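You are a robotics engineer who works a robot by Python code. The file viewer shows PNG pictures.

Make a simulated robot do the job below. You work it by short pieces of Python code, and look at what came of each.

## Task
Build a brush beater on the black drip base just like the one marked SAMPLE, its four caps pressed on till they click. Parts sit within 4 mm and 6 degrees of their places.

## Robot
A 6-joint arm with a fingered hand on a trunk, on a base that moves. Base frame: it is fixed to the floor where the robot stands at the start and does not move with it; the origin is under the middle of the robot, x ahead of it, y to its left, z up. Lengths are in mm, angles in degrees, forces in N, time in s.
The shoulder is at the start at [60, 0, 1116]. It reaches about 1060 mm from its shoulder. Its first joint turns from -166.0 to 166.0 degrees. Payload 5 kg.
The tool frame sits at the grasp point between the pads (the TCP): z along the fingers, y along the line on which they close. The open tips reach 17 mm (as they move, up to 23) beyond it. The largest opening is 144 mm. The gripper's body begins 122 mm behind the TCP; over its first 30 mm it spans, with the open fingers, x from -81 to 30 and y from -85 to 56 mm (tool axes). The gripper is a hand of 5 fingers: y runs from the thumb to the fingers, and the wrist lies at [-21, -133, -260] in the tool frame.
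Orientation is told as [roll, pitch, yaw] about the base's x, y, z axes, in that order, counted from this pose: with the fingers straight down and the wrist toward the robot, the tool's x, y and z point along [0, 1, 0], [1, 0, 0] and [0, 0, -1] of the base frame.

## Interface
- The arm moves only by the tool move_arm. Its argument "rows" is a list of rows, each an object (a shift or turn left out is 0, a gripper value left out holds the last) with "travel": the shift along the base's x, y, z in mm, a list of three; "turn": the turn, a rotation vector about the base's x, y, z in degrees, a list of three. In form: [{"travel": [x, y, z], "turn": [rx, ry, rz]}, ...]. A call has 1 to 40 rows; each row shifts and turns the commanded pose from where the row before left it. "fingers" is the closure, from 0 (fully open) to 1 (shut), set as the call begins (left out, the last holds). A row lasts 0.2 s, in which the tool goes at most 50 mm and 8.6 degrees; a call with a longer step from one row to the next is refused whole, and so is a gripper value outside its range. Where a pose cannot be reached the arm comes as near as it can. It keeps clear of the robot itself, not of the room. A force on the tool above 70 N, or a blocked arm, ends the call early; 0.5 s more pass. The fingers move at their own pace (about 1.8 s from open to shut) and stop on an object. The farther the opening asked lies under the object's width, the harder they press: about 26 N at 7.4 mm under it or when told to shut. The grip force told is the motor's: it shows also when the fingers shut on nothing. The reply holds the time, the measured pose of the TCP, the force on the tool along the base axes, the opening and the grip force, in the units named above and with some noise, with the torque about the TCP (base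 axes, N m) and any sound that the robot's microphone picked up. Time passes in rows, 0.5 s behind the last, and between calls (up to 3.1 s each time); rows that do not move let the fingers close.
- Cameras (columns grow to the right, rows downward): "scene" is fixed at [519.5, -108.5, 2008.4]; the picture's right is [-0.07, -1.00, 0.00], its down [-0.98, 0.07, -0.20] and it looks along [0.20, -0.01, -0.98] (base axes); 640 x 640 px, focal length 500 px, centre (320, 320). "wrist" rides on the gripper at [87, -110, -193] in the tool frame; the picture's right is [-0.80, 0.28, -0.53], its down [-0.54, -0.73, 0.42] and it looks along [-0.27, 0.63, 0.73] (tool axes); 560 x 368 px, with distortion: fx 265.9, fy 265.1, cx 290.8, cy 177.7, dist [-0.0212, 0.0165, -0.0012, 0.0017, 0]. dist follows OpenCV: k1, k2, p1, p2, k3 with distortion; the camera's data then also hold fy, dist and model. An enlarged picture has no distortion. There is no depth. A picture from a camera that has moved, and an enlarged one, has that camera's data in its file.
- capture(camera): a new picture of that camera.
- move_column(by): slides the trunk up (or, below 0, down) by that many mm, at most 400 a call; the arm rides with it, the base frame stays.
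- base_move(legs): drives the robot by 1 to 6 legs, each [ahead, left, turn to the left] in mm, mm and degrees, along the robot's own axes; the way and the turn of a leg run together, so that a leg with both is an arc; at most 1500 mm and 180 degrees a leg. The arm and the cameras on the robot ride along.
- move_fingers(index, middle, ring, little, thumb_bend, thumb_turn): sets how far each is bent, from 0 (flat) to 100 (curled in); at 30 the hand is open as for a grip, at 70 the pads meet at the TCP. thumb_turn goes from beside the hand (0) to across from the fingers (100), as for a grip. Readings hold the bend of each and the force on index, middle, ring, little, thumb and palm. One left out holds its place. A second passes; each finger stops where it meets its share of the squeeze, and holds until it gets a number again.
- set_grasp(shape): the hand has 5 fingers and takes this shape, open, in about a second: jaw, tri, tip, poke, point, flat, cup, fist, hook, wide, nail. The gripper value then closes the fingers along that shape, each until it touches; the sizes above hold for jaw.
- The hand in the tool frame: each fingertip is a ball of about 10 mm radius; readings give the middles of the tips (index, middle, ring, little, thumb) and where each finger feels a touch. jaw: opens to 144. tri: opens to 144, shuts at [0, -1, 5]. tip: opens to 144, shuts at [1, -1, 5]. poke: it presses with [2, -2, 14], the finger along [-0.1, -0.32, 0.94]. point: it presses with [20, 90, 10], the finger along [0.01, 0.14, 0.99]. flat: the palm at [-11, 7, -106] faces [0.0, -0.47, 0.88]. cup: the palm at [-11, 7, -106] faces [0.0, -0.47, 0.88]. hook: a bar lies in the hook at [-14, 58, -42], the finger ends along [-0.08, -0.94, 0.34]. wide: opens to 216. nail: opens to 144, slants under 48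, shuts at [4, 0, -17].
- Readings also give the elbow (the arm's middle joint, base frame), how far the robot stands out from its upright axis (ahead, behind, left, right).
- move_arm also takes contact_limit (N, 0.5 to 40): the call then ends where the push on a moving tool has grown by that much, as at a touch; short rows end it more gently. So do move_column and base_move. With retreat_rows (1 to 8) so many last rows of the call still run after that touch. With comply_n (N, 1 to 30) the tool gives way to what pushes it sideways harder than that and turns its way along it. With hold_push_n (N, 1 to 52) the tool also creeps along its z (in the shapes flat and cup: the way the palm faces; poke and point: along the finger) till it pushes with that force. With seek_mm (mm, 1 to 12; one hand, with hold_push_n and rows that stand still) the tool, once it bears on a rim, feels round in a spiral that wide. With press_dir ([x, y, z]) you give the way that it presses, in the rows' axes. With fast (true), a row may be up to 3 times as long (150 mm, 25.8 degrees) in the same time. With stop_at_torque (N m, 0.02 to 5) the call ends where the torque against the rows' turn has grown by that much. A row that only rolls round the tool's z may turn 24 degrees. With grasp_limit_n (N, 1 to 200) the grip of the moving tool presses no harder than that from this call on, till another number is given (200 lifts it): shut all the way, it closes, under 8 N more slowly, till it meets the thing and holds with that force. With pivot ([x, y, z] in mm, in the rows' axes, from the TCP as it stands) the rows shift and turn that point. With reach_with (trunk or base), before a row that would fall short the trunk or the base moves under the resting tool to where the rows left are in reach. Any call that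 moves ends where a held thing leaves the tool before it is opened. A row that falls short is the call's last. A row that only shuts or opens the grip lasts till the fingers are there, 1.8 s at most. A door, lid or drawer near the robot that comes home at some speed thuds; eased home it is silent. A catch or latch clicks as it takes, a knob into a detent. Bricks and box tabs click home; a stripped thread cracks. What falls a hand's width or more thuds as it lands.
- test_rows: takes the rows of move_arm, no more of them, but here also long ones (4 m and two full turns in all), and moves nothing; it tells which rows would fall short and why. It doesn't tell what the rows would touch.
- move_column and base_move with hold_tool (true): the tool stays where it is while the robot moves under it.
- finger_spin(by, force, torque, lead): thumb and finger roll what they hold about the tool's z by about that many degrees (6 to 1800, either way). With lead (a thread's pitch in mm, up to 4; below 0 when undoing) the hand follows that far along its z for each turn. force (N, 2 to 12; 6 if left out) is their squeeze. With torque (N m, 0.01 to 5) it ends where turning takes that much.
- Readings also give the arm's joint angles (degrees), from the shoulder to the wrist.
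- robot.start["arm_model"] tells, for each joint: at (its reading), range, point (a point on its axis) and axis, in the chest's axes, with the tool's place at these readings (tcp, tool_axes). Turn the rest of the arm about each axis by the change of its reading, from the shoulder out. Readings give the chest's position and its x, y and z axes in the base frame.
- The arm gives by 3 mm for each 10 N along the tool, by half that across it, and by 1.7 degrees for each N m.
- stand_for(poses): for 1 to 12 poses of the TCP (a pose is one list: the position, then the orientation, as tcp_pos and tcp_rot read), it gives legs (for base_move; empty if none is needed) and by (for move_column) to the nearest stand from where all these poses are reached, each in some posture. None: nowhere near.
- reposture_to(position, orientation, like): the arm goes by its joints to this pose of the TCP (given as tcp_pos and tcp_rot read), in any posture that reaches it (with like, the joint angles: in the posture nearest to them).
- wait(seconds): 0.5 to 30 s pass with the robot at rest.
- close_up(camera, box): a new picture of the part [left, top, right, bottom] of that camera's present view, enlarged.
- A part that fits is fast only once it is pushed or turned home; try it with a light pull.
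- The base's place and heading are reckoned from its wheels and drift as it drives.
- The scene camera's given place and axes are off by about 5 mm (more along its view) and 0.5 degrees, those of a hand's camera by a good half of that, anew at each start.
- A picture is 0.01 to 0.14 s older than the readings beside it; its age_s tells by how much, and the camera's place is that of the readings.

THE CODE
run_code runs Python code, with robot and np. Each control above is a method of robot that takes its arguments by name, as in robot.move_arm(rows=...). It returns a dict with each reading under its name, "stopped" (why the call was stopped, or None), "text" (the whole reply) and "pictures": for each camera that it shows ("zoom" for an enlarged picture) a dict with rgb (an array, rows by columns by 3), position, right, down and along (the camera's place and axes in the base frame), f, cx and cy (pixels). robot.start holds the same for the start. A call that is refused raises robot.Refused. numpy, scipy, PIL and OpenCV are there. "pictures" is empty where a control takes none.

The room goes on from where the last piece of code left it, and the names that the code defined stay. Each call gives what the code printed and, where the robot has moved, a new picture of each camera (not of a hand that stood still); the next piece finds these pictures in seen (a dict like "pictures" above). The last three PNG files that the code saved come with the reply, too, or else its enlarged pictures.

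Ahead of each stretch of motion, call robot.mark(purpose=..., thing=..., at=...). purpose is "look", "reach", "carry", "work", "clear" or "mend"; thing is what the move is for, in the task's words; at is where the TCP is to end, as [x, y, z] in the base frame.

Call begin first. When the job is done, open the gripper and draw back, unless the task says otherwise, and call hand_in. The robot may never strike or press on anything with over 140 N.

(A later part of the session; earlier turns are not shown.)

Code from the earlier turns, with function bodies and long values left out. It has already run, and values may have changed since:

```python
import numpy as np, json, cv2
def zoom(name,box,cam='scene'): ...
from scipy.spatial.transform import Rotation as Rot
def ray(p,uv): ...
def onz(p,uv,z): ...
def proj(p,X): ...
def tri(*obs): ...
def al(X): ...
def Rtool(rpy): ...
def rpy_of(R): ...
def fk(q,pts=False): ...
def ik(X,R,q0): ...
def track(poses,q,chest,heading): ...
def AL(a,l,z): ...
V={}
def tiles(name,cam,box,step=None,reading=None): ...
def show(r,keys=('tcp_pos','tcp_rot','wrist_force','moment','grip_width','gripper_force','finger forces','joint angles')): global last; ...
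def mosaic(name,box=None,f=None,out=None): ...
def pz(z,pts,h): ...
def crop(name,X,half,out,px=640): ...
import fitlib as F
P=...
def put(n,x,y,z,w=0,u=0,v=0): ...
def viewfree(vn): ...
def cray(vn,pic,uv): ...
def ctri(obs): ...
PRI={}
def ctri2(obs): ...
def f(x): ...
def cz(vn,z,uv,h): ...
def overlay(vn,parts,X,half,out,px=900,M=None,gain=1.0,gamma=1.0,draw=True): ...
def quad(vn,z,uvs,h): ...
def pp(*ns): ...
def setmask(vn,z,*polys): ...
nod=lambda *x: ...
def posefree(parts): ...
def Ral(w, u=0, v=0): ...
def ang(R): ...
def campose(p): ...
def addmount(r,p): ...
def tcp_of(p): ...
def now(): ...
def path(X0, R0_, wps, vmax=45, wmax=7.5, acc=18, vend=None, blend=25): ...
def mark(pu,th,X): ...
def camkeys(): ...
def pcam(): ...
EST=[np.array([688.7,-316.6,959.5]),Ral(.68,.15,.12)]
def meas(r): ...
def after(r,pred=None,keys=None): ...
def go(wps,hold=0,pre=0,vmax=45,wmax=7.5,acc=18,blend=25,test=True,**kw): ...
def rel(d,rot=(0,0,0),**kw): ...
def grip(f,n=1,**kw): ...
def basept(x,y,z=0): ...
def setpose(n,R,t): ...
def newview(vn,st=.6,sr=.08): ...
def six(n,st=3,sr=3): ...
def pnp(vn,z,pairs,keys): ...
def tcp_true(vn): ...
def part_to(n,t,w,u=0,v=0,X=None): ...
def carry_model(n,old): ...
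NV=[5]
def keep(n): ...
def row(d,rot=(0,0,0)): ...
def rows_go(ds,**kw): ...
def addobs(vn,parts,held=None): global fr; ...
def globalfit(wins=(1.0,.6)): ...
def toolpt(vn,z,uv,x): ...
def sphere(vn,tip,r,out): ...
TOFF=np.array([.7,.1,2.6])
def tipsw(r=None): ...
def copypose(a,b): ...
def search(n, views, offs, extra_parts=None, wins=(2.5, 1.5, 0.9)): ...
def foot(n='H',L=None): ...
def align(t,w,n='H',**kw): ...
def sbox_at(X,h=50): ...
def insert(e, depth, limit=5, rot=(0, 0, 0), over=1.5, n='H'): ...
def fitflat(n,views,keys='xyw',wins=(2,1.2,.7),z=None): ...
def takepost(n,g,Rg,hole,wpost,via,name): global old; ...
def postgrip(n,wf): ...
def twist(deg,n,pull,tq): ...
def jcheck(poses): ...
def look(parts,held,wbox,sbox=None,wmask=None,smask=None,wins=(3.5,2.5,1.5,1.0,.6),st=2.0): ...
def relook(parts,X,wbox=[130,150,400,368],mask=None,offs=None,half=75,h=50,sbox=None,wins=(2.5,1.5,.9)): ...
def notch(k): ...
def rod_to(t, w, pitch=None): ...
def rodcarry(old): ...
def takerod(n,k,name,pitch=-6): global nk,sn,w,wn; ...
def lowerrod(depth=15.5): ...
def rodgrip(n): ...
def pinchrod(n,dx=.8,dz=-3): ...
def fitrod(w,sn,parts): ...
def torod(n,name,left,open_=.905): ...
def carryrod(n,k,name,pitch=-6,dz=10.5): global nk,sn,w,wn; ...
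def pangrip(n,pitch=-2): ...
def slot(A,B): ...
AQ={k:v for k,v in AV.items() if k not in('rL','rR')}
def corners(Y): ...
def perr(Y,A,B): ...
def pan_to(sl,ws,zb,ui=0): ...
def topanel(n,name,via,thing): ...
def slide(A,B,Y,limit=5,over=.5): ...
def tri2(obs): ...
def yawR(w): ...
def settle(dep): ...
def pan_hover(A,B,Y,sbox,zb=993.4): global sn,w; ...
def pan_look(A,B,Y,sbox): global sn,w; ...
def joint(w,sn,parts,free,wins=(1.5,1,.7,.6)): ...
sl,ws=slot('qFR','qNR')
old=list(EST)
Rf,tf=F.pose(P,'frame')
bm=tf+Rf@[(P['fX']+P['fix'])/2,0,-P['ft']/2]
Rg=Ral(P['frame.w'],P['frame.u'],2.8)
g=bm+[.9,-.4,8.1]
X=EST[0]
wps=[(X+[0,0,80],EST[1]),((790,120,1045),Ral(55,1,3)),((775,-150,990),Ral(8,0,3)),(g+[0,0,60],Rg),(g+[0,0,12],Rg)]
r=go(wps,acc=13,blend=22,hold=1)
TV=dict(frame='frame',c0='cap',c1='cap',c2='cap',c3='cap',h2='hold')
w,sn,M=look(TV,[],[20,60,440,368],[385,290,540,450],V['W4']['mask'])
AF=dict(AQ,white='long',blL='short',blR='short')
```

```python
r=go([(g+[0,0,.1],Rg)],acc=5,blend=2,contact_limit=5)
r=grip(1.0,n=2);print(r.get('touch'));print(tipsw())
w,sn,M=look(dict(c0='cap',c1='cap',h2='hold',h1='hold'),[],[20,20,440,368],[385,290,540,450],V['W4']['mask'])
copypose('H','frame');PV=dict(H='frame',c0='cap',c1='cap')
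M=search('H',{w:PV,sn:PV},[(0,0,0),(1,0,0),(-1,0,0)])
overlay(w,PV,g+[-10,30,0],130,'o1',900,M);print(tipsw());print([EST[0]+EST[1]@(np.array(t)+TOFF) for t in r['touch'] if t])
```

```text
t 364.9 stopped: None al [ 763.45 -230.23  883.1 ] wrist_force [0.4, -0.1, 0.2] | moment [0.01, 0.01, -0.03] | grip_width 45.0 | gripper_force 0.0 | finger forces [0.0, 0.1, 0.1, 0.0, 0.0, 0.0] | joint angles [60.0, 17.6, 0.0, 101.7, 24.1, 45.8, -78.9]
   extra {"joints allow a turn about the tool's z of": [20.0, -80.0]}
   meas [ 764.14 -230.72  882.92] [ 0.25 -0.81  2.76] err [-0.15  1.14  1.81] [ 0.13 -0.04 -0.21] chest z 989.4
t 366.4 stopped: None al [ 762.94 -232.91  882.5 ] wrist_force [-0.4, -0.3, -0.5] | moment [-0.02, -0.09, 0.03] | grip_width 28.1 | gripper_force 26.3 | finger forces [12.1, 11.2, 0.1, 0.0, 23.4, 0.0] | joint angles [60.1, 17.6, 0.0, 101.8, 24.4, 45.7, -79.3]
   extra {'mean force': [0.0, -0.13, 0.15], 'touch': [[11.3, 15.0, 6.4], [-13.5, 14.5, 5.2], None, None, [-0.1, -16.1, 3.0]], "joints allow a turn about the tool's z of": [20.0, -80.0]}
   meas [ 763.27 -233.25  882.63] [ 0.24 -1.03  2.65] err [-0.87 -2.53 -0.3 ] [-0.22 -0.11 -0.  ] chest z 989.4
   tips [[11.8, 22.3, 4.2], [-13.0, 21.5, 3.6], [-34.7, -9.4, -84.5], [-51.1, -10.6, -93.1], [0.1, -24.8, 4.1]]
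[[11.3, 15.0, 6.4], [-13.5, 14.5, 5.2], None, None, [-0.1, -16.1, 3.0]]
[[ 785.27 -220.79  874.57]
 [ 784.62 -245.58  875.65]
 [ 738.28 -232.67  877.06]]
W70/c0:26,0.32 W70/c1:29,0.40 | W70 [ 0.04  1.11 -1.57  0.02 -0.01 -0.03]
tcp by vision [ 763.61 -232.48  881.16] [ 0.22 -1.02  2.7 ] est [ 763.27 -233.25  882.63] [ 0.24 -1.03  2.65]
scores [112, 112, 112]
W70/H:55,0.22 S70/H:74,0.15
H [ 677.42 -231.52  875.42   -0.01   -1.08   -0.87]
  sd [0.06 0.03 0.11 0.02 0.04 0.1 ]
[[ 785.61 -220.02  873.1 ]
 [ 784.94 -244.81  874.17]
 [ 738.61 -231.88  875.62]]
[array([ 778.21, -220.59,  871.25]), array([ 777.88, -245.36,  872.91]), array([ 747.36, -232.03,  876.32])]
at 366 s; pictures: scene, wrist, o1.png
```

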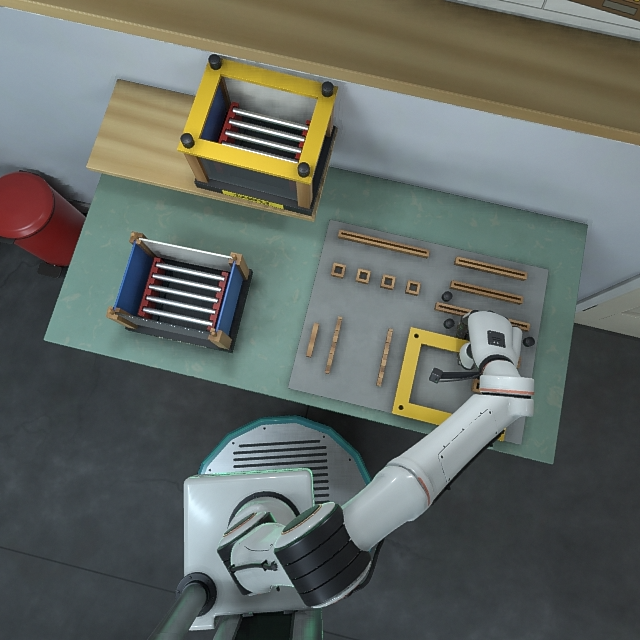

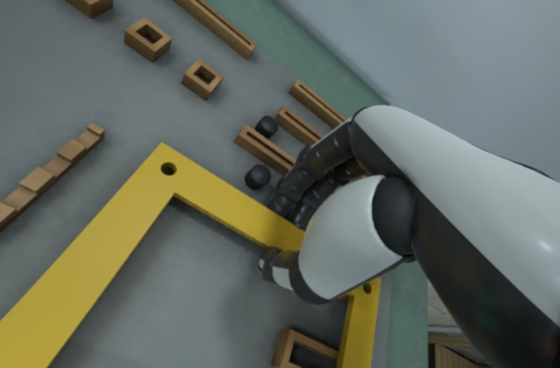

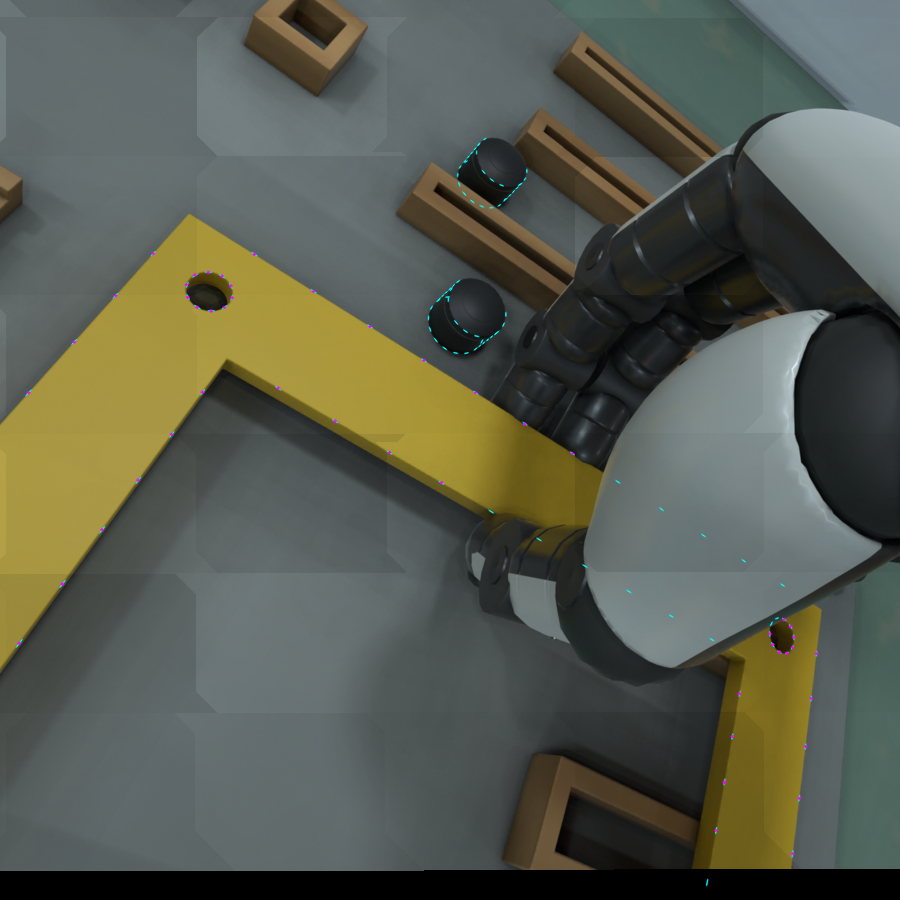

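```python
pins=np.array([F.pose(P,n)[1] for n in('qFL','qFR','qNL','qNR')]);ctr=pins.mean(0)
loc=np.array([[1,1],[1,-1],[-1,1],[-1,-1]])*[P['hx'],P['hy']];d=pins[:,:2]-ctr[:2]
wf=np.degrees(np.arctan2((loc[:,0]*d[:,1]-loc[:,1]*d[:,0]).sum(),(loc*d).sum()));print(ctr,wf,d-loc@F.rv((0,0,wf))[:2,:2].T)
mark('carry','yellow frame',ctr+[85,0,12]);old=list(EST);X=EST[0]
r=go([(X+[0,0,25],EST[1]),(X+[8,15,70],Ral(.6,0,4))],acc=5,vmax=20,blend=15,hold=2);carry_model('H',old);print(r['fingertips'],r.get('touch'));pp('H')
old=list(EST)
w,sn,M=look(dict(c0='cap',c1='cap',h2='hold',h1='hold'),[],[0,20,440,368],[385,290,545,450],V['W4']['mask']);carry_model('H',old)
PV=dict(H='frame',c0='cap',c1='cap');Rh,th=F.pose(P,'H')
offs=[(85*(1-np.cos(np.radians(s))),0,-85*np.sin(np.radians(s)),0,0,-s) for s in(0,1.5,3,4.5,6,8)]
M=search('H',{w:PV,sn:PV},offs,wins=(4,2.5,1.5,.9))
overlay(w,PV,EST[0]+[-30,30,0],140,'o1',900,M);print(EST[1].T@(F.pose(P,'H')[1]-EST[0]))
```

```text
[718.53 405.38 991.1 ] 1.6078070058185348 [[-0.06 -0.22]
 [ 0.3  -0.28]
 [-0.33  0.33]
 [ 0.09  0.16]]
t 368.6 stopped: None al [ 770.9  -216.33  951.7 ] wrist_force [0.2, 0.5, -1.8] | moment [-0.08, -0.15, -0.02] | grip_width 27.0 | gripper_force 25.7 | finger forces [11.9, 11.4, 0.1, 0.0, 23.3, 0.0] | joint angles [58.4, 14.6, 0.0, 95.1, 14.3, 56.6, -72.5]
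   extra {'mean force': [0.4, -0.1, -2.0], 'touch': [[13.4, 14.6, 5.6], [-13.4, 14.6, 5.1], None, None, [0.3, -17.6, 2.8]], "joints allow a turn about the tool's z of": [160.0, -80.0]}
   meas [ 771.27 -217.12  952.02] [1.12 0.16 4.02] err [-0.34  0.36  0.86] [0.2  0.02 0.52] chest z 989.4
[[11.8, 22.3, 4.2], [-12.7, 21.8, 4.5], [-35.1, -6.0, -93.5], [-51.7, -7.9, -99.8], [0.1, -24.8, 4.1]] [[13.4, 14.6, 5.6], [-13.4, 14.6, 5.1], None, None, [0.3, -17.6, 2.8]]
H [ 685.13 -217.16  947.84    0.6     0.07    0.44]
W71/c0:28,0.32 W71/h2:53,0.20 W71/h1:37,0.32 | W71 [ 0.09  0.29 -0.9   0.04  0.03 -0.04]
tcp by vision [ 771.59 -217.55  951.34] [1.12 0.24 4.07] est [ 771.44 -217.3   951.59] [0.86 0.08 4.01]
scores [101, 101, 101, 101, 101, 101]
W71/H:57,0.33 S71/H:71,0.21
H [ 685.   -216.49  945.88   -0.01    0.63   -0.57]
  sd [0.05 0.03 0.12 0.02 0.04 0.1 ]
[  2.71 -85.94  11.6 ]
at 369 s; pictures: scene, wrist, o1.png
```

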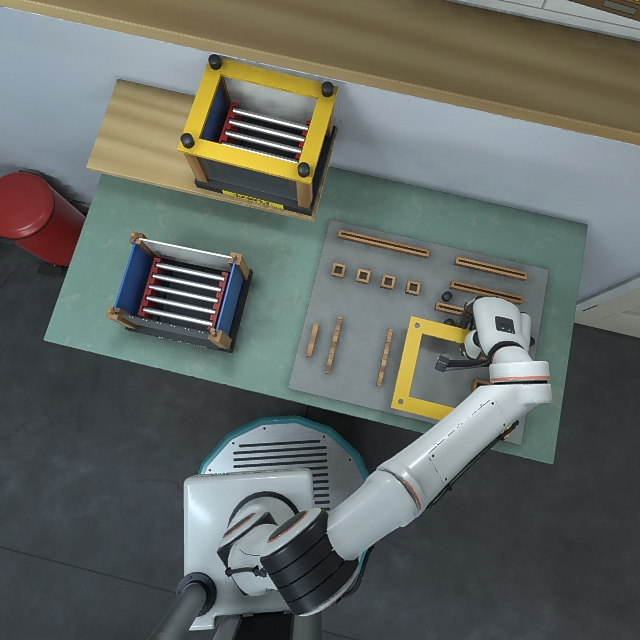

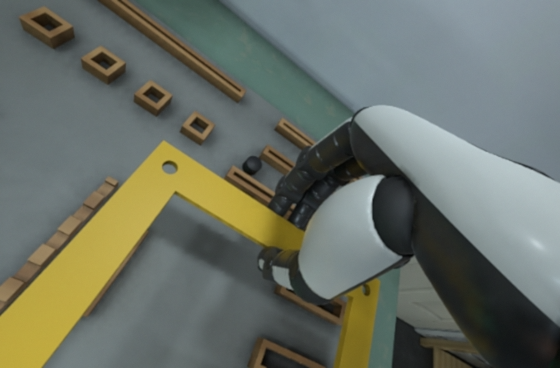

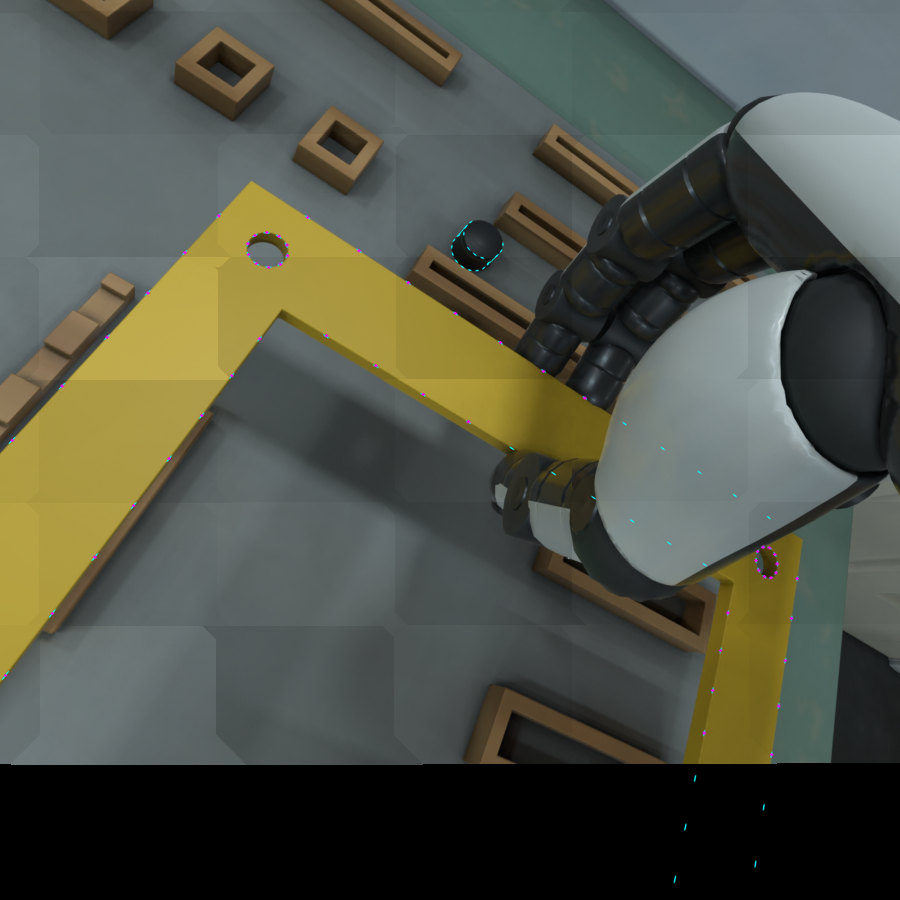

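```python
e=part_to('H',[ctr[0],ctr[1],1012.1+7+P['ft']],wf);old=list(EST);print(e[0],ang(e[1]))
wps=[((795,-50,1035),e[1]),((803,130,1062),e[1]),(e[0]+[0,-30,22],e[1]),e]
r=go(wps,acc=8,vmax=40,blend=25,hold=2);carry_model('H',old);print(r['fingertips'],r.get('touch'))
AP=dict(AF,H='frame')
def framelook(offs=None,wins=(3,2,1.2,.8)):
    global w,sn
    old=list(EST);NV[0]+=1;w=f'W{NV[0]}';sn=f'S{NV[0]}'
    tiles(w,'wrist',[0,60,440,368]);tiles(sn,'scene',[85,205,270,365]);V[w]['mask']=V['W4']['mask'];keys=newview(w,1.5,.12)
    X,R=tcp_true(w);EST[:]=[X,R];carry_model('H',old)
    search('H',{w:AP,sn:AP},offs or [(0,0,0),(1.5,0,0),(-1.5,0,0),(0,1.5,0),(0,-1.5,0),(0,0,-1.5,0,0,-1),(0,0,0,1),(0,0,0,-1)],wins=wins)
    M=joint(w,sn,AP,['H'],wins=(2,1.4,1,.7,.6));ferr()
    overlay(w,AP,ctr+[50,40,20],130,'o1',900,M,1.2);overlay(sn,AP,ctr+[0,0,20],165,'o2',900,M,1.1)
def ferr():
    R,t=F.pose(P,'H')
    for n,l in zip(('qFL','qFR','qNL','qNR'),loc):
        h=t+R@[l[0],l[1],-P['ft']];print(n,'hole - pin',h-F.pose(P,n)[1]-[0,0,0]*np.ones(3),'over pin top %.1f'%(h[2]-1012.1))
framelook()
```

```text
[ 805.15  406.81 1031.4 ] [ 2.71 -0.52  4.63]
t 374.1 stopped: None al [ 804.54  408.18 1032.  ] wrist_force [0.1, 0.4, -1.8] | moment [-0.03, -0.13, 0.01] | grip_width 26.5 | gripper_force 25.5 | finger forces [10.9, 11.8, 0.0, 0.0, 22.7, 0.0] | joint angles [-15.3, 10.9, 0.0, 88.3, -37.2, 63.1, 21.1]
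   extra {'mean force': [0.15, 0.38, -2.06], 'touch': [[10.4, 15.2, 6.4], [-12.5, 14.8, 4.3], None, None, [-1.2, -16.6, 2.9]], "joints allow a turn about the tool's z of": [80.0, -120.0]}
   meas [ 804.54  407.58 1032.19] [ 2.4  -0.87  4.59] err [-0.61  0.77  0.79] [-0.37 -0.04 -0.29] chest z 990.3
[[11.8, 22.3, 4.2], [-12.7, 21.8, 4.5], [-36.1, -6.5, -92.6], [-52.5, -8.5, -101.1], [-1.4, -25.2, 3.7]] [[10.4, 15.2, 6.4], [-12.5, 14.8, 4.3], None, None, [-1.2, -16.6, 2.9]]
scores [68, 68, 68, 68, 68, 62, 49, 49]
W72/H:49,1.11 S72/H:84,0.41
H [ 719.14  403.74 1027.4     2.69   -0.47    0.55]
  sd [0.06 0.06 0.2  0.03 0.06 0.12]
W72/base:25,1.58 W72/qFL:10,1.54 W72/qFR:9,1.14 W72/blR:12,0.32 W72/H:53,0.44 S72/base:39,0.42 S72/qFR:32,0.09 S72/qNL:2,1.06 S72/qNR:32,0.17 S72/H:82,0.16
H [ 719.54  404.47 1026.17    2.66    0.34   -0.15]
[ 1.98  0.01  1.32  0.08 -1.3  -0.07]
sd H [0.07 0.06 0.15 0.03 0.05 0.1 ]
tcp [ 806.16  408.22 1030.94] [ 2.31 -0.83  4.68]
qFL hole - pin [-0.95  0.8  28.3 ] over pin top 7.2
qFR hole - pin [ 2.67  1.01 26.49] over pin top 6.0
qNL hole - pin [-0.56 -2.8  27.75] over pin top 6.8
qNR hole - pin [ 2.99 -2.48 26.94] over pin top 5.5
at 374 s; pictures: scene, wrist, o1.png, o2.png
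```

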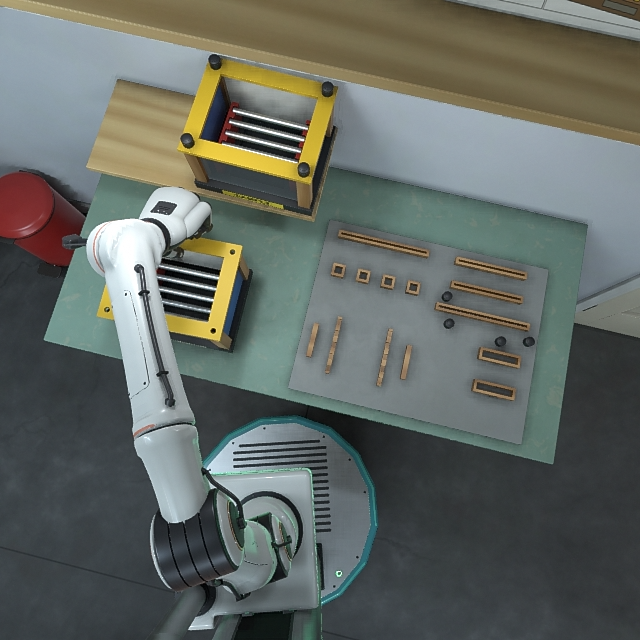

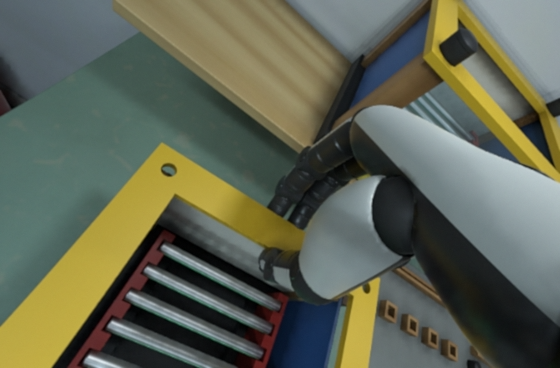

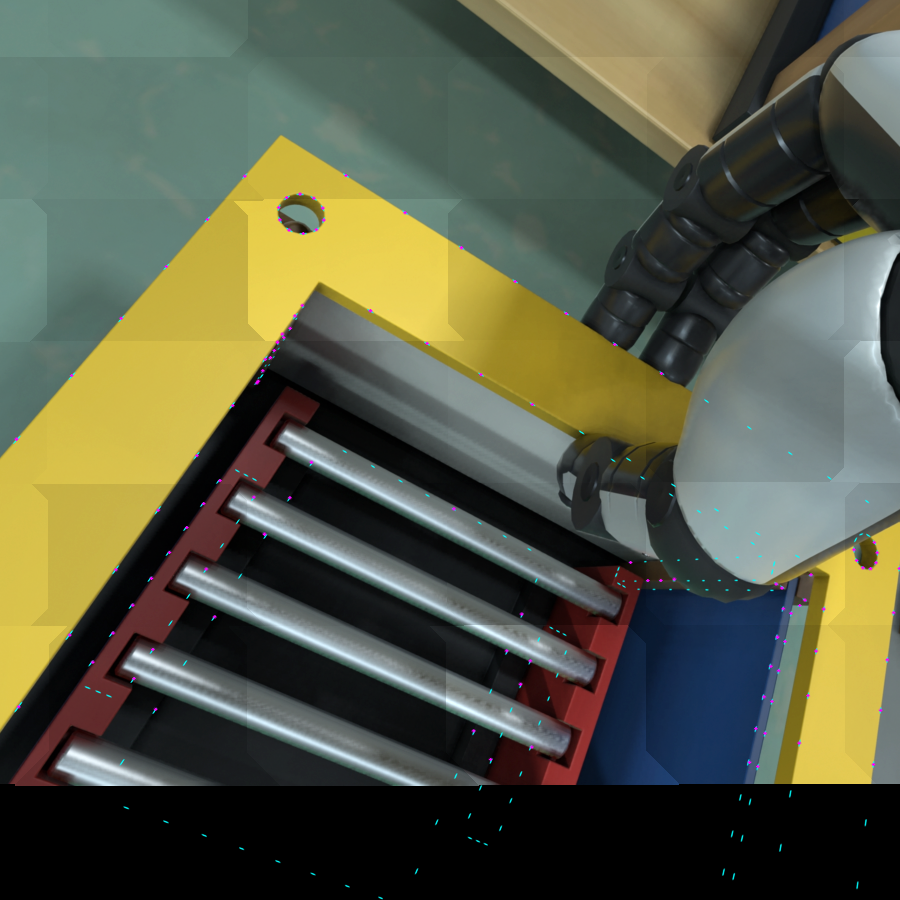

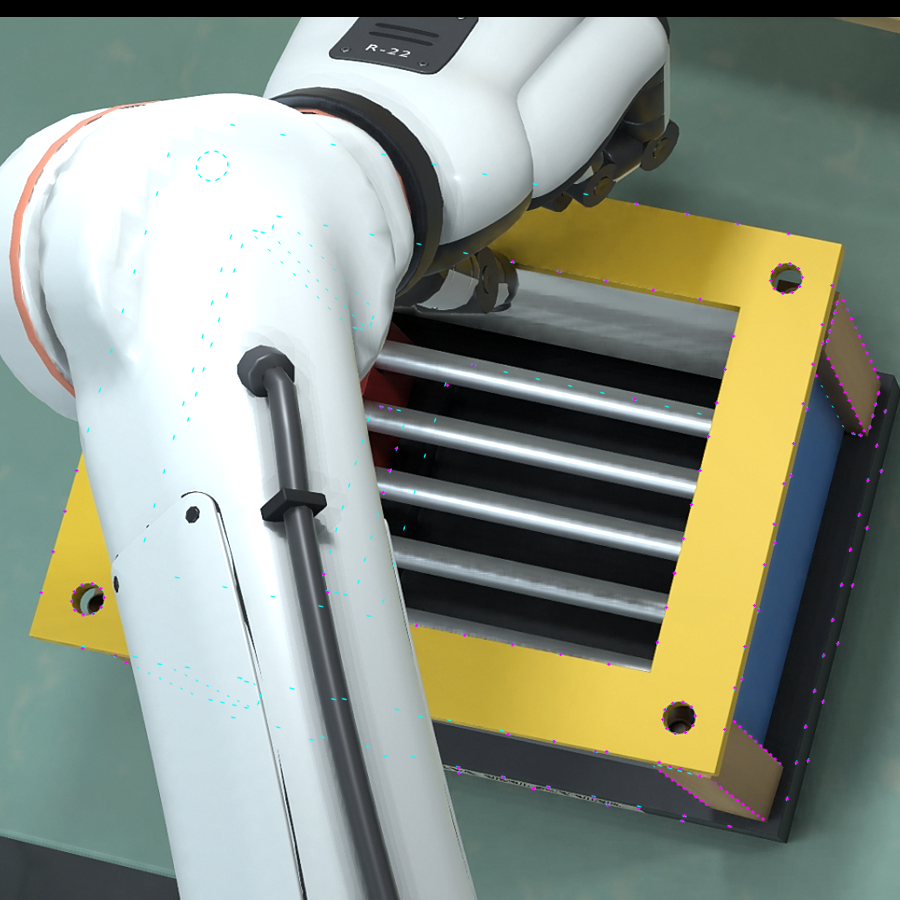

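```python
IN=dict(AF,rL='rackin',rR='rackin')
for k in range(-2,3):
    t,wn=notch(k);put(f'k{k+2}',t[0],t[1],913.7,wn);IN[f'k{k+2}']='rod'
for n in ('rL','rR'): fitflat(n,{'S69':IN},keys='xyw',wins=(1.5,1,.7))
for k in range(5): fitflat(f'k{k}',{'S69':IN},keys='xw',wins=(1.8,1,.7))
for n in ('white','blL','blR'): fitflat(n,{'S69':IN},keys=('xw' if n=='white' else 'yw'),wins=(1.5,1,.7))
def joint2(w,sn,wp,sp,free,wins=(2,1.4,1,.7,.6),occ=None):
    keys=[w+'.'+a+c for a in 'tr' for c in '012']
    for n in free: keys+=six(n,3,2)
    for win in wins:
        M=F.measure(P,V,{w:wp,sn:sp},win);sd=F.solve(P,V,M,keys,PRI,it=4,c=win)
    print(F.report(P,V,M));pp(*free);print(np.array([P[k] for k in keys[:6]]));print('sd H',np.array([sd['H.'+k] for k in F.POSE]))
    X,R=tcp_true(w);print('tcp',X,ang(R));EST[:]=[X,R];return M
WP={k:v for k,v in IN.items() if k not in('base','qFL','qFR','qNL','qNR')};WP['H']='frame';SP=dict(H='frame')
M=joint2(w,sn,WP,SP,['H']);ferr()
overlay(w,WP,ctr+[30,20,0],120,'o1',900,M,1.3)
```

```text
S69/rL:93,0.13 rL [716.17 483.54 921.01  91.7   -0.02  -0.07]
S69/rR:60,0.20 rR [721.1  327.07 921.05 -88.28  -0.01  -0.02]
S69/k0:24,0.19 k0 [666.16 403.69 913.7    1.84   0.     0.  ]
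S69/k1:24,0.13 k1 [693.4  404.52 913.7    1.82   0.     0.  ]
S69/k2:24,0.23 k2 [719.45 405.35 913.7    1.88   0.     0.  ]
S69/k3:24,0.34 k3 [745.38 406.18 913.7    1.86   0.     0.  ]
S69/k4:24,0.14 k4 [771.33 407.01 913.7    1.83   0.     0.  ]
S69/white:28,0.28 white [801.76 407.73 990.     2.09   0.     0.  ]
S69/blL:28,0.23 blL [715.06 513.05 990.    91.35   0.     0.  ]
S69/blR:28,0.61 blR [721.62 296.74 990.    91.63   0.     0.  ]
W72/blR:12,0.48 W72/rL:71,0.55 W72/rR:52,0.56 W72/k0:2,0.73 W72/k1:18,0.36 W72/k2:24,0.66 W72/k3:24,0.43 W72/k4:24,0.11 W72/H:53,0.44 S72/H:83,0.15
H [ 719.5   404.4  1026.45    2.68    0.31   -0.18]
[ 1.65  1.48 -1.24 -0.05 -0.   -0.03]
sd H [0.06 0.05 0.14 0.02 0.05 0.08]
tcp [ 806.16  408.22 1031.23] [ 2.35 -0.9   4.6 ]
qFL hole - pin [-1.03  0.76 28.56] over pin top 7.5
qFR hole - pin [ 2.66  0.97 26.87] over pin top 6.4
qNL hole - pin [-0.64 -2.9  27.93] over pin top 6.9
qNR hole - pin [ 2.98 -2.58 27.24] over pin top 5.8
at 374 s; pictures: o1.png
```

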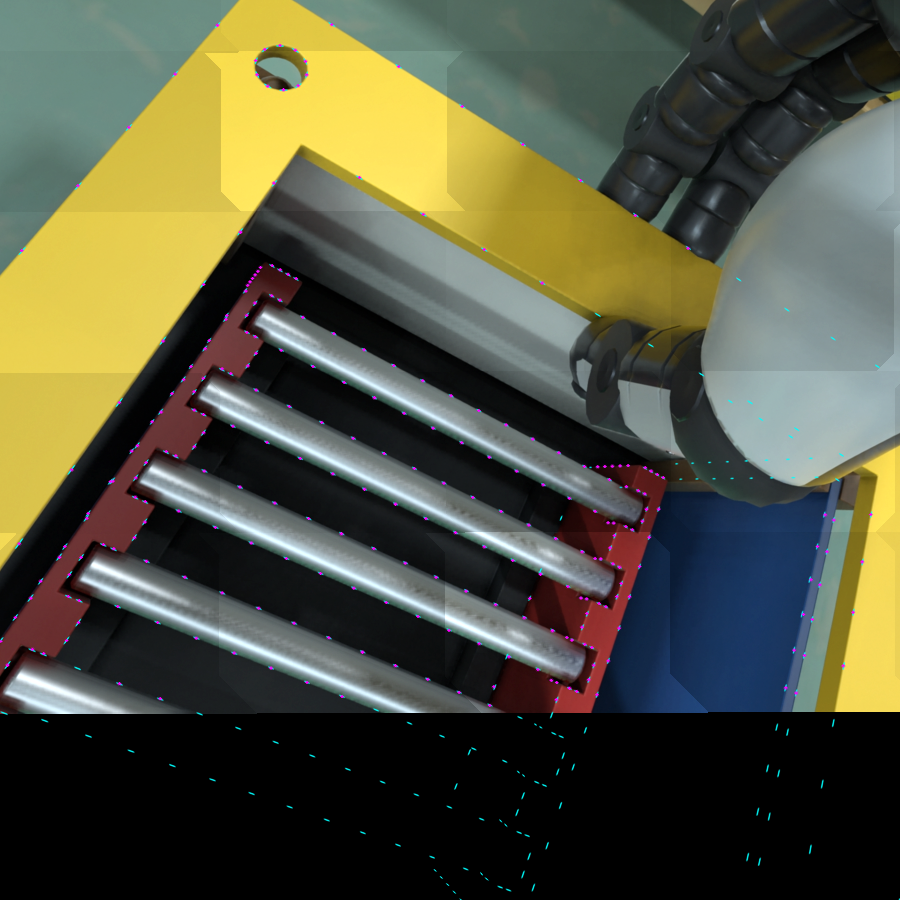

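```python
def framelook(offs=None,wins=(3,2,1.2,.8)):
    global w,sn
    old=list(EST);NV[0]+=1;w=f'W{NV[0]}';sn=f'S{NV[0]}'
    tiles(w,'wrist',[0,100,440,368]);tiles(sn,'scene',[85,205,270,365]);V[w]['mask']=V['W4']['mask'];keys=newview(w,2,.12)
    for k,a in zip(keys,(1.6,1.4,-1.2,0,0,0)): P[k]=a
    for win in (3,2,1.2,.8):
        M=F.measure(P,V,{w:{k:v for k,v in WP.items() if k!='H'}},win,occl={w:dict(H='frame')});F.solve(P,V,M,keys,PRI,it=3,c=win)
    X,R=tcp_true(w);EST[:]=[X,R];carry_model('H',old)
    search('H',{w:WP,sn:SP},offs or [(0,0,0),(1.5,0,0),(-1.5,0,0),(0,1.5,0),(0,-1.5,0),(0,0,-1.5,0,0,-1),(0,0,0,1),(0,0,0,-1)],wins=wins)
    M=joint2(w,sn,WP,SP,['H'],wins=(1.4,1,.7,.6));ferr()
    overlay(w,WP,F.pose(P,'qFL')[1]+[0,0,25],30,'o1',600,None,1.2);overlay(sn,dict(AF,H='frame'),ctr+[0,0,20],165,'o2',1000,M,1.1)
r=align([ctr[0],ctr[1],1012.1+2+P['ft']],wf,acc=2,vmax=4,wmax=.8,hold=2);print(r['fingertips'])
framelook()
```

```text
t 375.2 stopped: None al [ 803.63  408.41 1027.7 ] wrist_force [0.5, 0.3, -1.0] | moment [-0.08, -0.13, 0.02] | grip_width 26.5 | gripper_force 25.7 | finger forces [11.4, 11.9, 0.0, 0.0, 23.3, 0.1] | joint angles [-15.6, 11.2, 0.0, 88.6, -38.2, 63.4, 22.6]
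   extra {'mean force': [-0.35, -0.21, -1.89], 'touch': [[12.2, 14.6, 6.4], [-13.2, 14.1, 5.4], None, None, [0.3, -18.2, 2.9]], "joints allow a turn about the tool's z of": [80.0, -130.0]}
   meas [ 802.87  408.14 1027.67] [ 1.45 -1.    4.76] err [-2.39  0.53  1.39] [ 0.14 -0.04  0.18] chest z 990.3
[[10.8, 21.6, 4.8], [-12.9, 21.1, 4.7], [-36.1, -6.5, -92.6], [-52.5, -8.5, -101.1], [0.4, -25.1, 4.5]]
scores [101, 101, 101, 101, 101, 101, 101, 100]
W73/H:57,0.40 S73/H:83,0.17
H [ 718.1   407.44 1021.65    0.68   -0.41   -0.11]
  sd [0.05 0.04 0.13 0.02 0.05 0.08]
W73/white:1,0.57 W73/blR:12,1.33 W73/rL:64,0.59 W73/rR:52,0.57 W73/k0:2,2.74 W73/k1:19,0.27 W73/k2:24,0.74 W73/k3:24,0.37 W73/k4:24,0.14 W73/H:57,0.44 S73/H:83,0.15
H [ 718.16  407.43 1021.6     0.65   -0.41   -0.12]
[ 2.96  0.78 -1.49 -0.13 -0.   -0.04]
sd H [0.07 0.05 0.14 0.03 0.05 0.08]
tcp [ 805.03  408.13 1026.36] [ 1.42 -1.11  4.84]
qFL hole - pin [ 1.54  0.87 22.25] over pin top 1.2
qFR hole - pin [-2.42  0.86 23.27] over pin top 2.8
qNL hole - pin [ 1.75  3.08 21.83] over pin top 0.9
qNR hole - pin [-2.28  3.18 23.86] over pin top 2.4
at 375 s; pictures: scene, wrist, o1.png, o2.png
```

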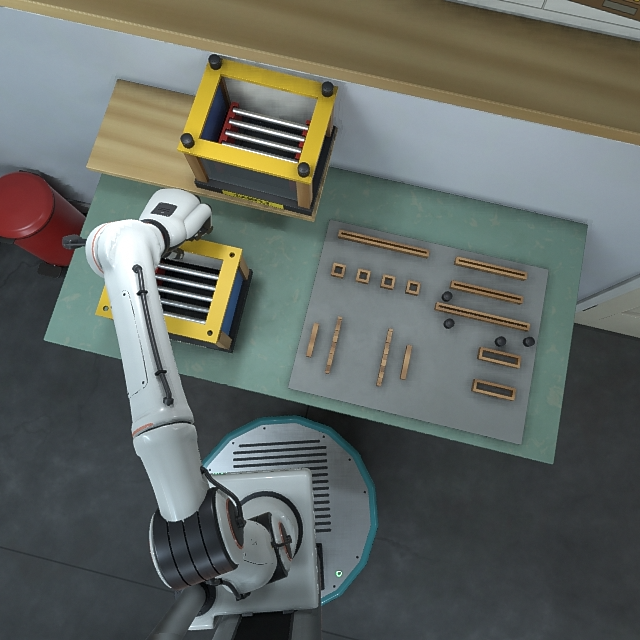

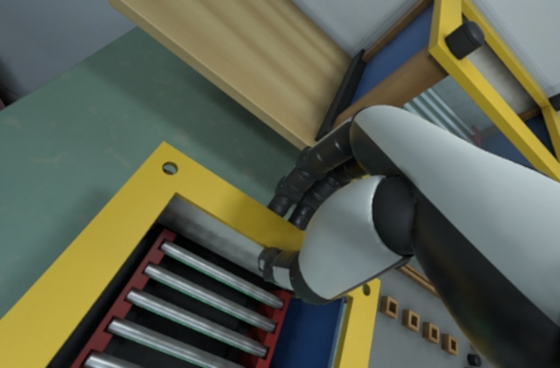

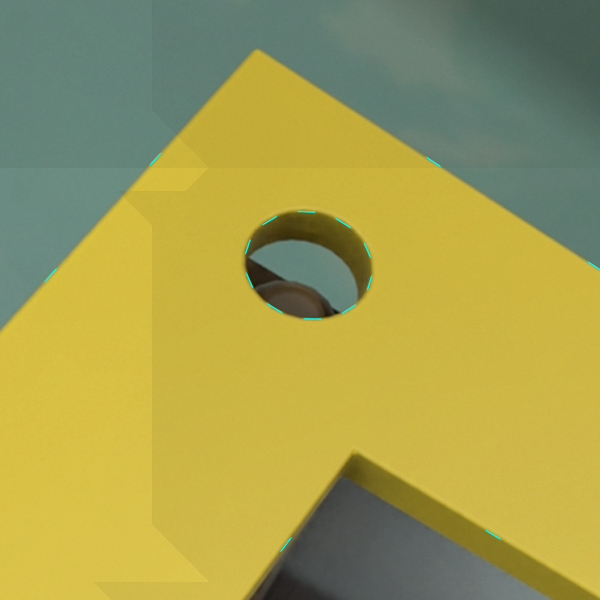

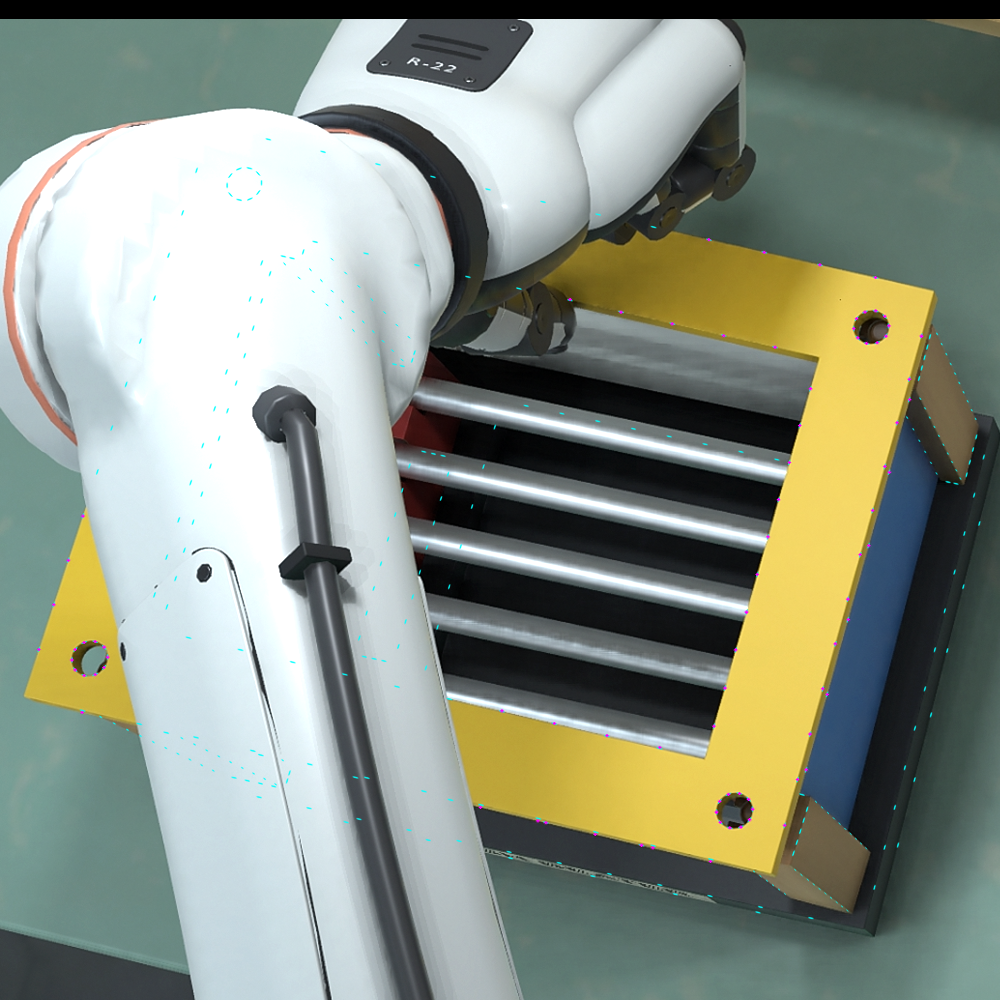

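```python
old=list(EST);zt=P['H.z']+.4
X1,R1=part_to('H',[ctr[0],ctr[1]+.3,zt],wf-.2);rot=Rot.from_matrix(R1@EST[1].T).as_rotvec(degrees=True);print(X1-EST[0],rot)
ds=[(X1-EST[0],rot),[0,0,-.5],[0,0,-1.5],[0,0,-2],[0,0,-2],[0,0,-3]]
r=rows_go(ds,contact_limit=2.5);carry_model('H',old);print(r['fingertips'],r.get('touch'))
framelook()
```

```text
[ 0.36 -0.64  0.22] [0.41 0.13 0.76]
t 376.8 stopped: None al [ 805.06  406.87 1018.4 ] wrist_force [0.1, -0.4, -2.4] | moment [-0.03, -0.18, 0.01] | grip_width 26.5 | gripper_force 26.1 | finger forces [11.2, 12.3, 0.1, 0.0, 23.2, 0.0] | joint angles [-15.1, 11.3, 0.0, 89.6, -37.0, 61.9, 22.2]
   extra {'touch': [[11.9, 15.0, 6.2], [-13.6, 14.4, 4.0], None, None, [0.0, -17.9, 3.6]], "joints allow a turn about the tool's z of": [80.0, -130.0]}
   meas [ 804.05  406.8  1018.21] [ 1.97 -0.7   5.16] err [-1.35 -0.68  0.63] [ 0.04  0.2  -0.23] chest z 990.3
[[10.8, 21.6, 4.8], [-12.9, 21.1, 4.7], [-36.1, -6.5, -92.6], [-52.5, -8.5, -101.1], [0.4, -25.1, 4.5]] [[11.9, 15.0, 6.2], [-13.6, 14.4, 4.0], None, None, [0.0, -17.9, 3.6]]
scores [118, 118, 118, 118, 118, 117, 117, 117]
W74/H:56,0.17 S74/H:82,0.27
H [ 718.35  404.76 1013.7     1.37    0.35    0.15]
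  sd [0.05 0.03 0.11 0.02 0.04 0.07]
W74/blR:6,3.13 W74/rL:71,0.66 W74/rR:51,0.57 W74/k1:18,0.27 W74/k2:24,0.83 W74/k3:24,0.38 W74/k4:24,0.39 W74/H:56,0.29 S74/H:83,0.12
H [ 718.31  404.85 1013.52    1.4     0.27    0.18]
[ 2.    0.45 -0.44 -0.13 -0.06 -0.05]
sd H [0.06 0.05 0.14 0.03 0.05 0.08]
tcp [ 805.17  406.65 1017.87] [ 1.97 -0.86  5.18]
qFL hole - pin [ 0.23 -0.56 15.06] over pin top -6.0
qFR hole - pin [-0.93 -0.53 13.46] over pin top -7.0
qNL hole - pin [ 0.48 -0.51 15.49] over pin top -5.5
qNR hole - pin [-0.74 -0.36 14.9 ] over pin top -6.5
at 377 s; pictures: scene, wrist, o1.png, o2.png
```

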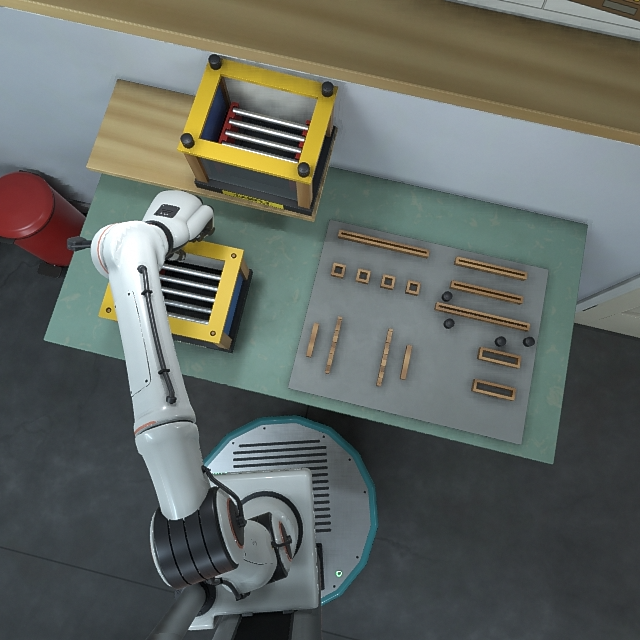

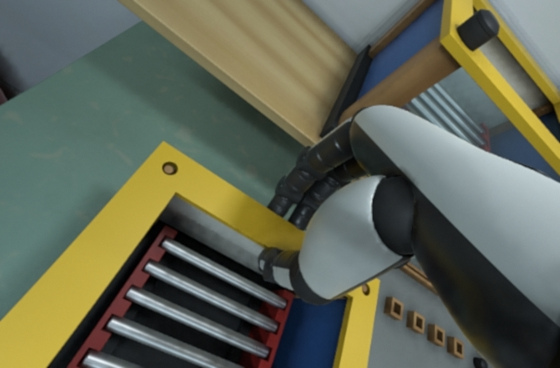

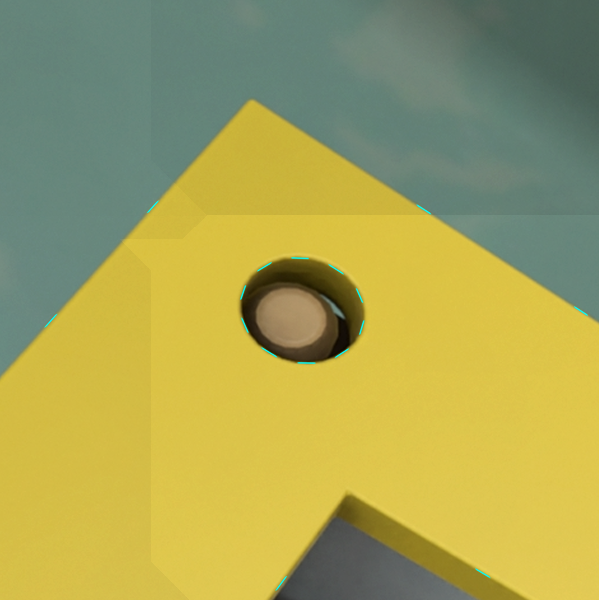

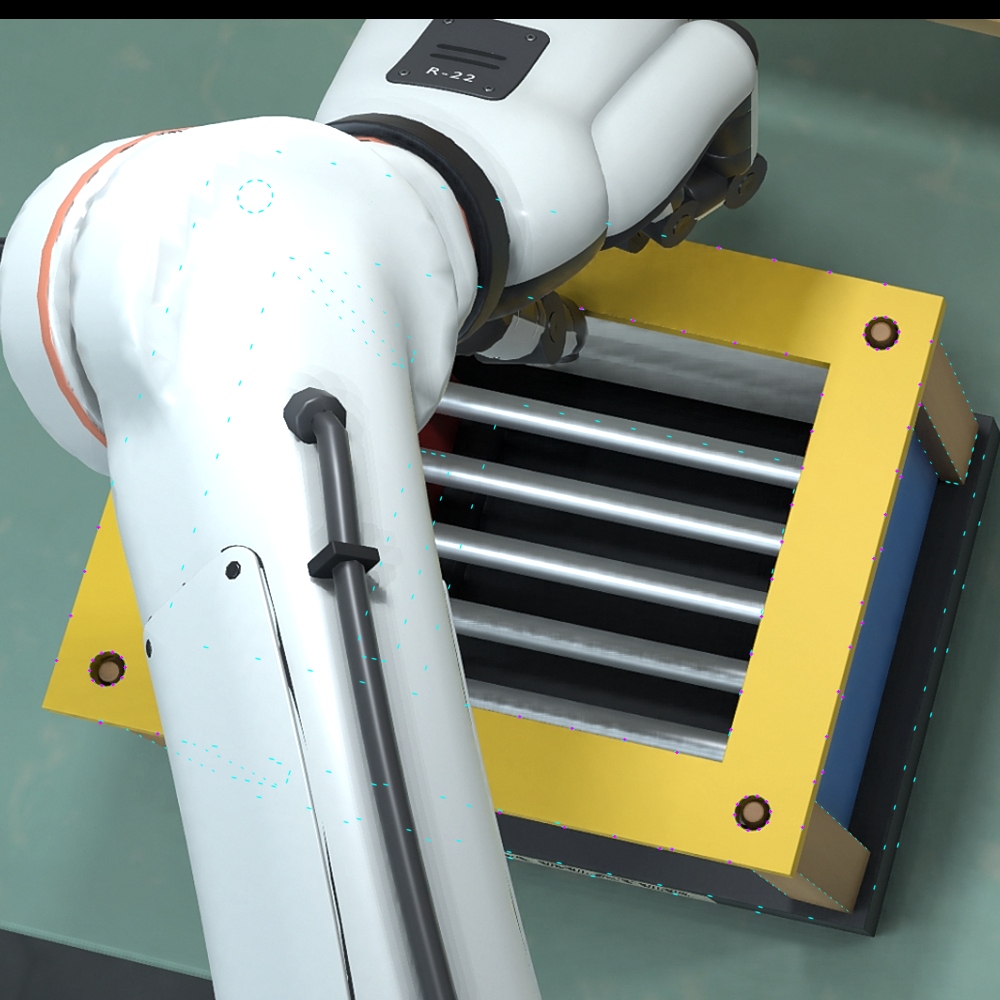

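```python
old=list(EST)
ds=[([.2,.4,-2],(-.2,-.15,.15)),[0,0,-3.5],[0,0,-4],[0,0,-3],[0,0,-1.5],[0,0,-1.2],[0,0,-1]]
r=rows_go(ds,contact_limit=4);carry_model('H',old);print(r['fingertips'],r.get('touch'))
framelook()
tiles(sn,'scene',[435,280,545,360])
CV={c:'cap' for c in('c0','c1','c2','c3')}
for c in CV: fitflat(c,{sn:CV},keys='xy',wins=(1.5,1,.7))
overlay(sn,CV,[835,-280,865],135,'o3',1000,None,1.6)
```

```text
t 378.7 stopped: None al [ 803.38  406.55 1004.3 ] wrist_force [0.4, -0.7, 1.6] | moment [-0.05, -0.16, 0.01] | grip_width 26.8 | gripper_force 25.7 | finger forces [11.8, 12.7, 0.1, 0.0, 23.3, 0.1] | joint angles [-15.2, 11.4, 0.0, 91.6, -37.0, 59.3, 24.1]
   extra {'touch': [[11.7, 15.6, 5.5], [-13.4, 14.1, 5.6], None, None, [-0.2, -17.2, 3.3]], "joints allow a turn about the tool's z of": [90.0, -130.0]}
   meas [ 803.1   406.24 1003.79] [ 2.02 -0.75  4.89] err [-2.27 -0.81  2.12] [ 0.32 -0.13 -0.1 ] chest z 990.3
[[10.8, 21.6, 4.8], [-12.9, 21.1, 4.7], [-36.1, -6.5, -92.6], [-52.5, -8.5, -101.1], [0.4, -25.1, 4.5]] [[11.7, 15.6, 5.5], [-13.4, 14.1, 5.6], None, None, [-0.2, -17.2, 3.3]]
scores [97, 97, 97, 97, 97, 96, 96, 96]
W75/H:51,0.24 S75/H:81,0.16
H [718.25 404.84 999.21   1.31   0.09  -0.13]
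  sd [0.05 0.04 0.13 0.02 0.05 0.09]
W75/rL:70,1.07 W75/rR:49,0.61 W75/k0:2,3.67 W75/k1:17,0.40 W75/k2:24,0.88 W75/k3:24,0.30 W75/k4:24,0.31 W75/H:51,0.32 S75/H:81,0.18
H [718.22 404.84 999.15   1.32   0.07  -0.11]
[ 1.72  0.55  0.23 -0.02 -0.13  0.  ]
sd H [0.07 0.05 0.15 0.03 0.06 0.09]
tcp [ 805.02  406.42 1003.76] [ 2.02 -0.74  4.88]
qFL hole - pin [ 0.32 -0.71  0.7 ] over pin top -20.4
qFR hole - pin [-1.12 -0.69 -0.1 ] over pin top -20.6
qNL hole - pin [ 0.57 -0.43  0.31] over pin top -20.7
qNR hole - pin [-0.94 -0.29  0.51] over pin top -20.9
S75/c0:30,0.20 c0 [ 872.15 -175.69  875.65    0.      0.      0.  ]
S75/c1:26,0.11 c1 [ 809.58 -192.8   875.65    0.      0.      0.  ]
S75/c2:31,0.24 c2 [ 797.25 -316.41  875.65    0.      0.      0.  ]
S75/c3:31,0.17 c3 [ 812.6  -380.18  875.65    0.      0.      0.  ]
at 379 s; pictures: scene, wrist, o1.png, o2.png, o3.png
```

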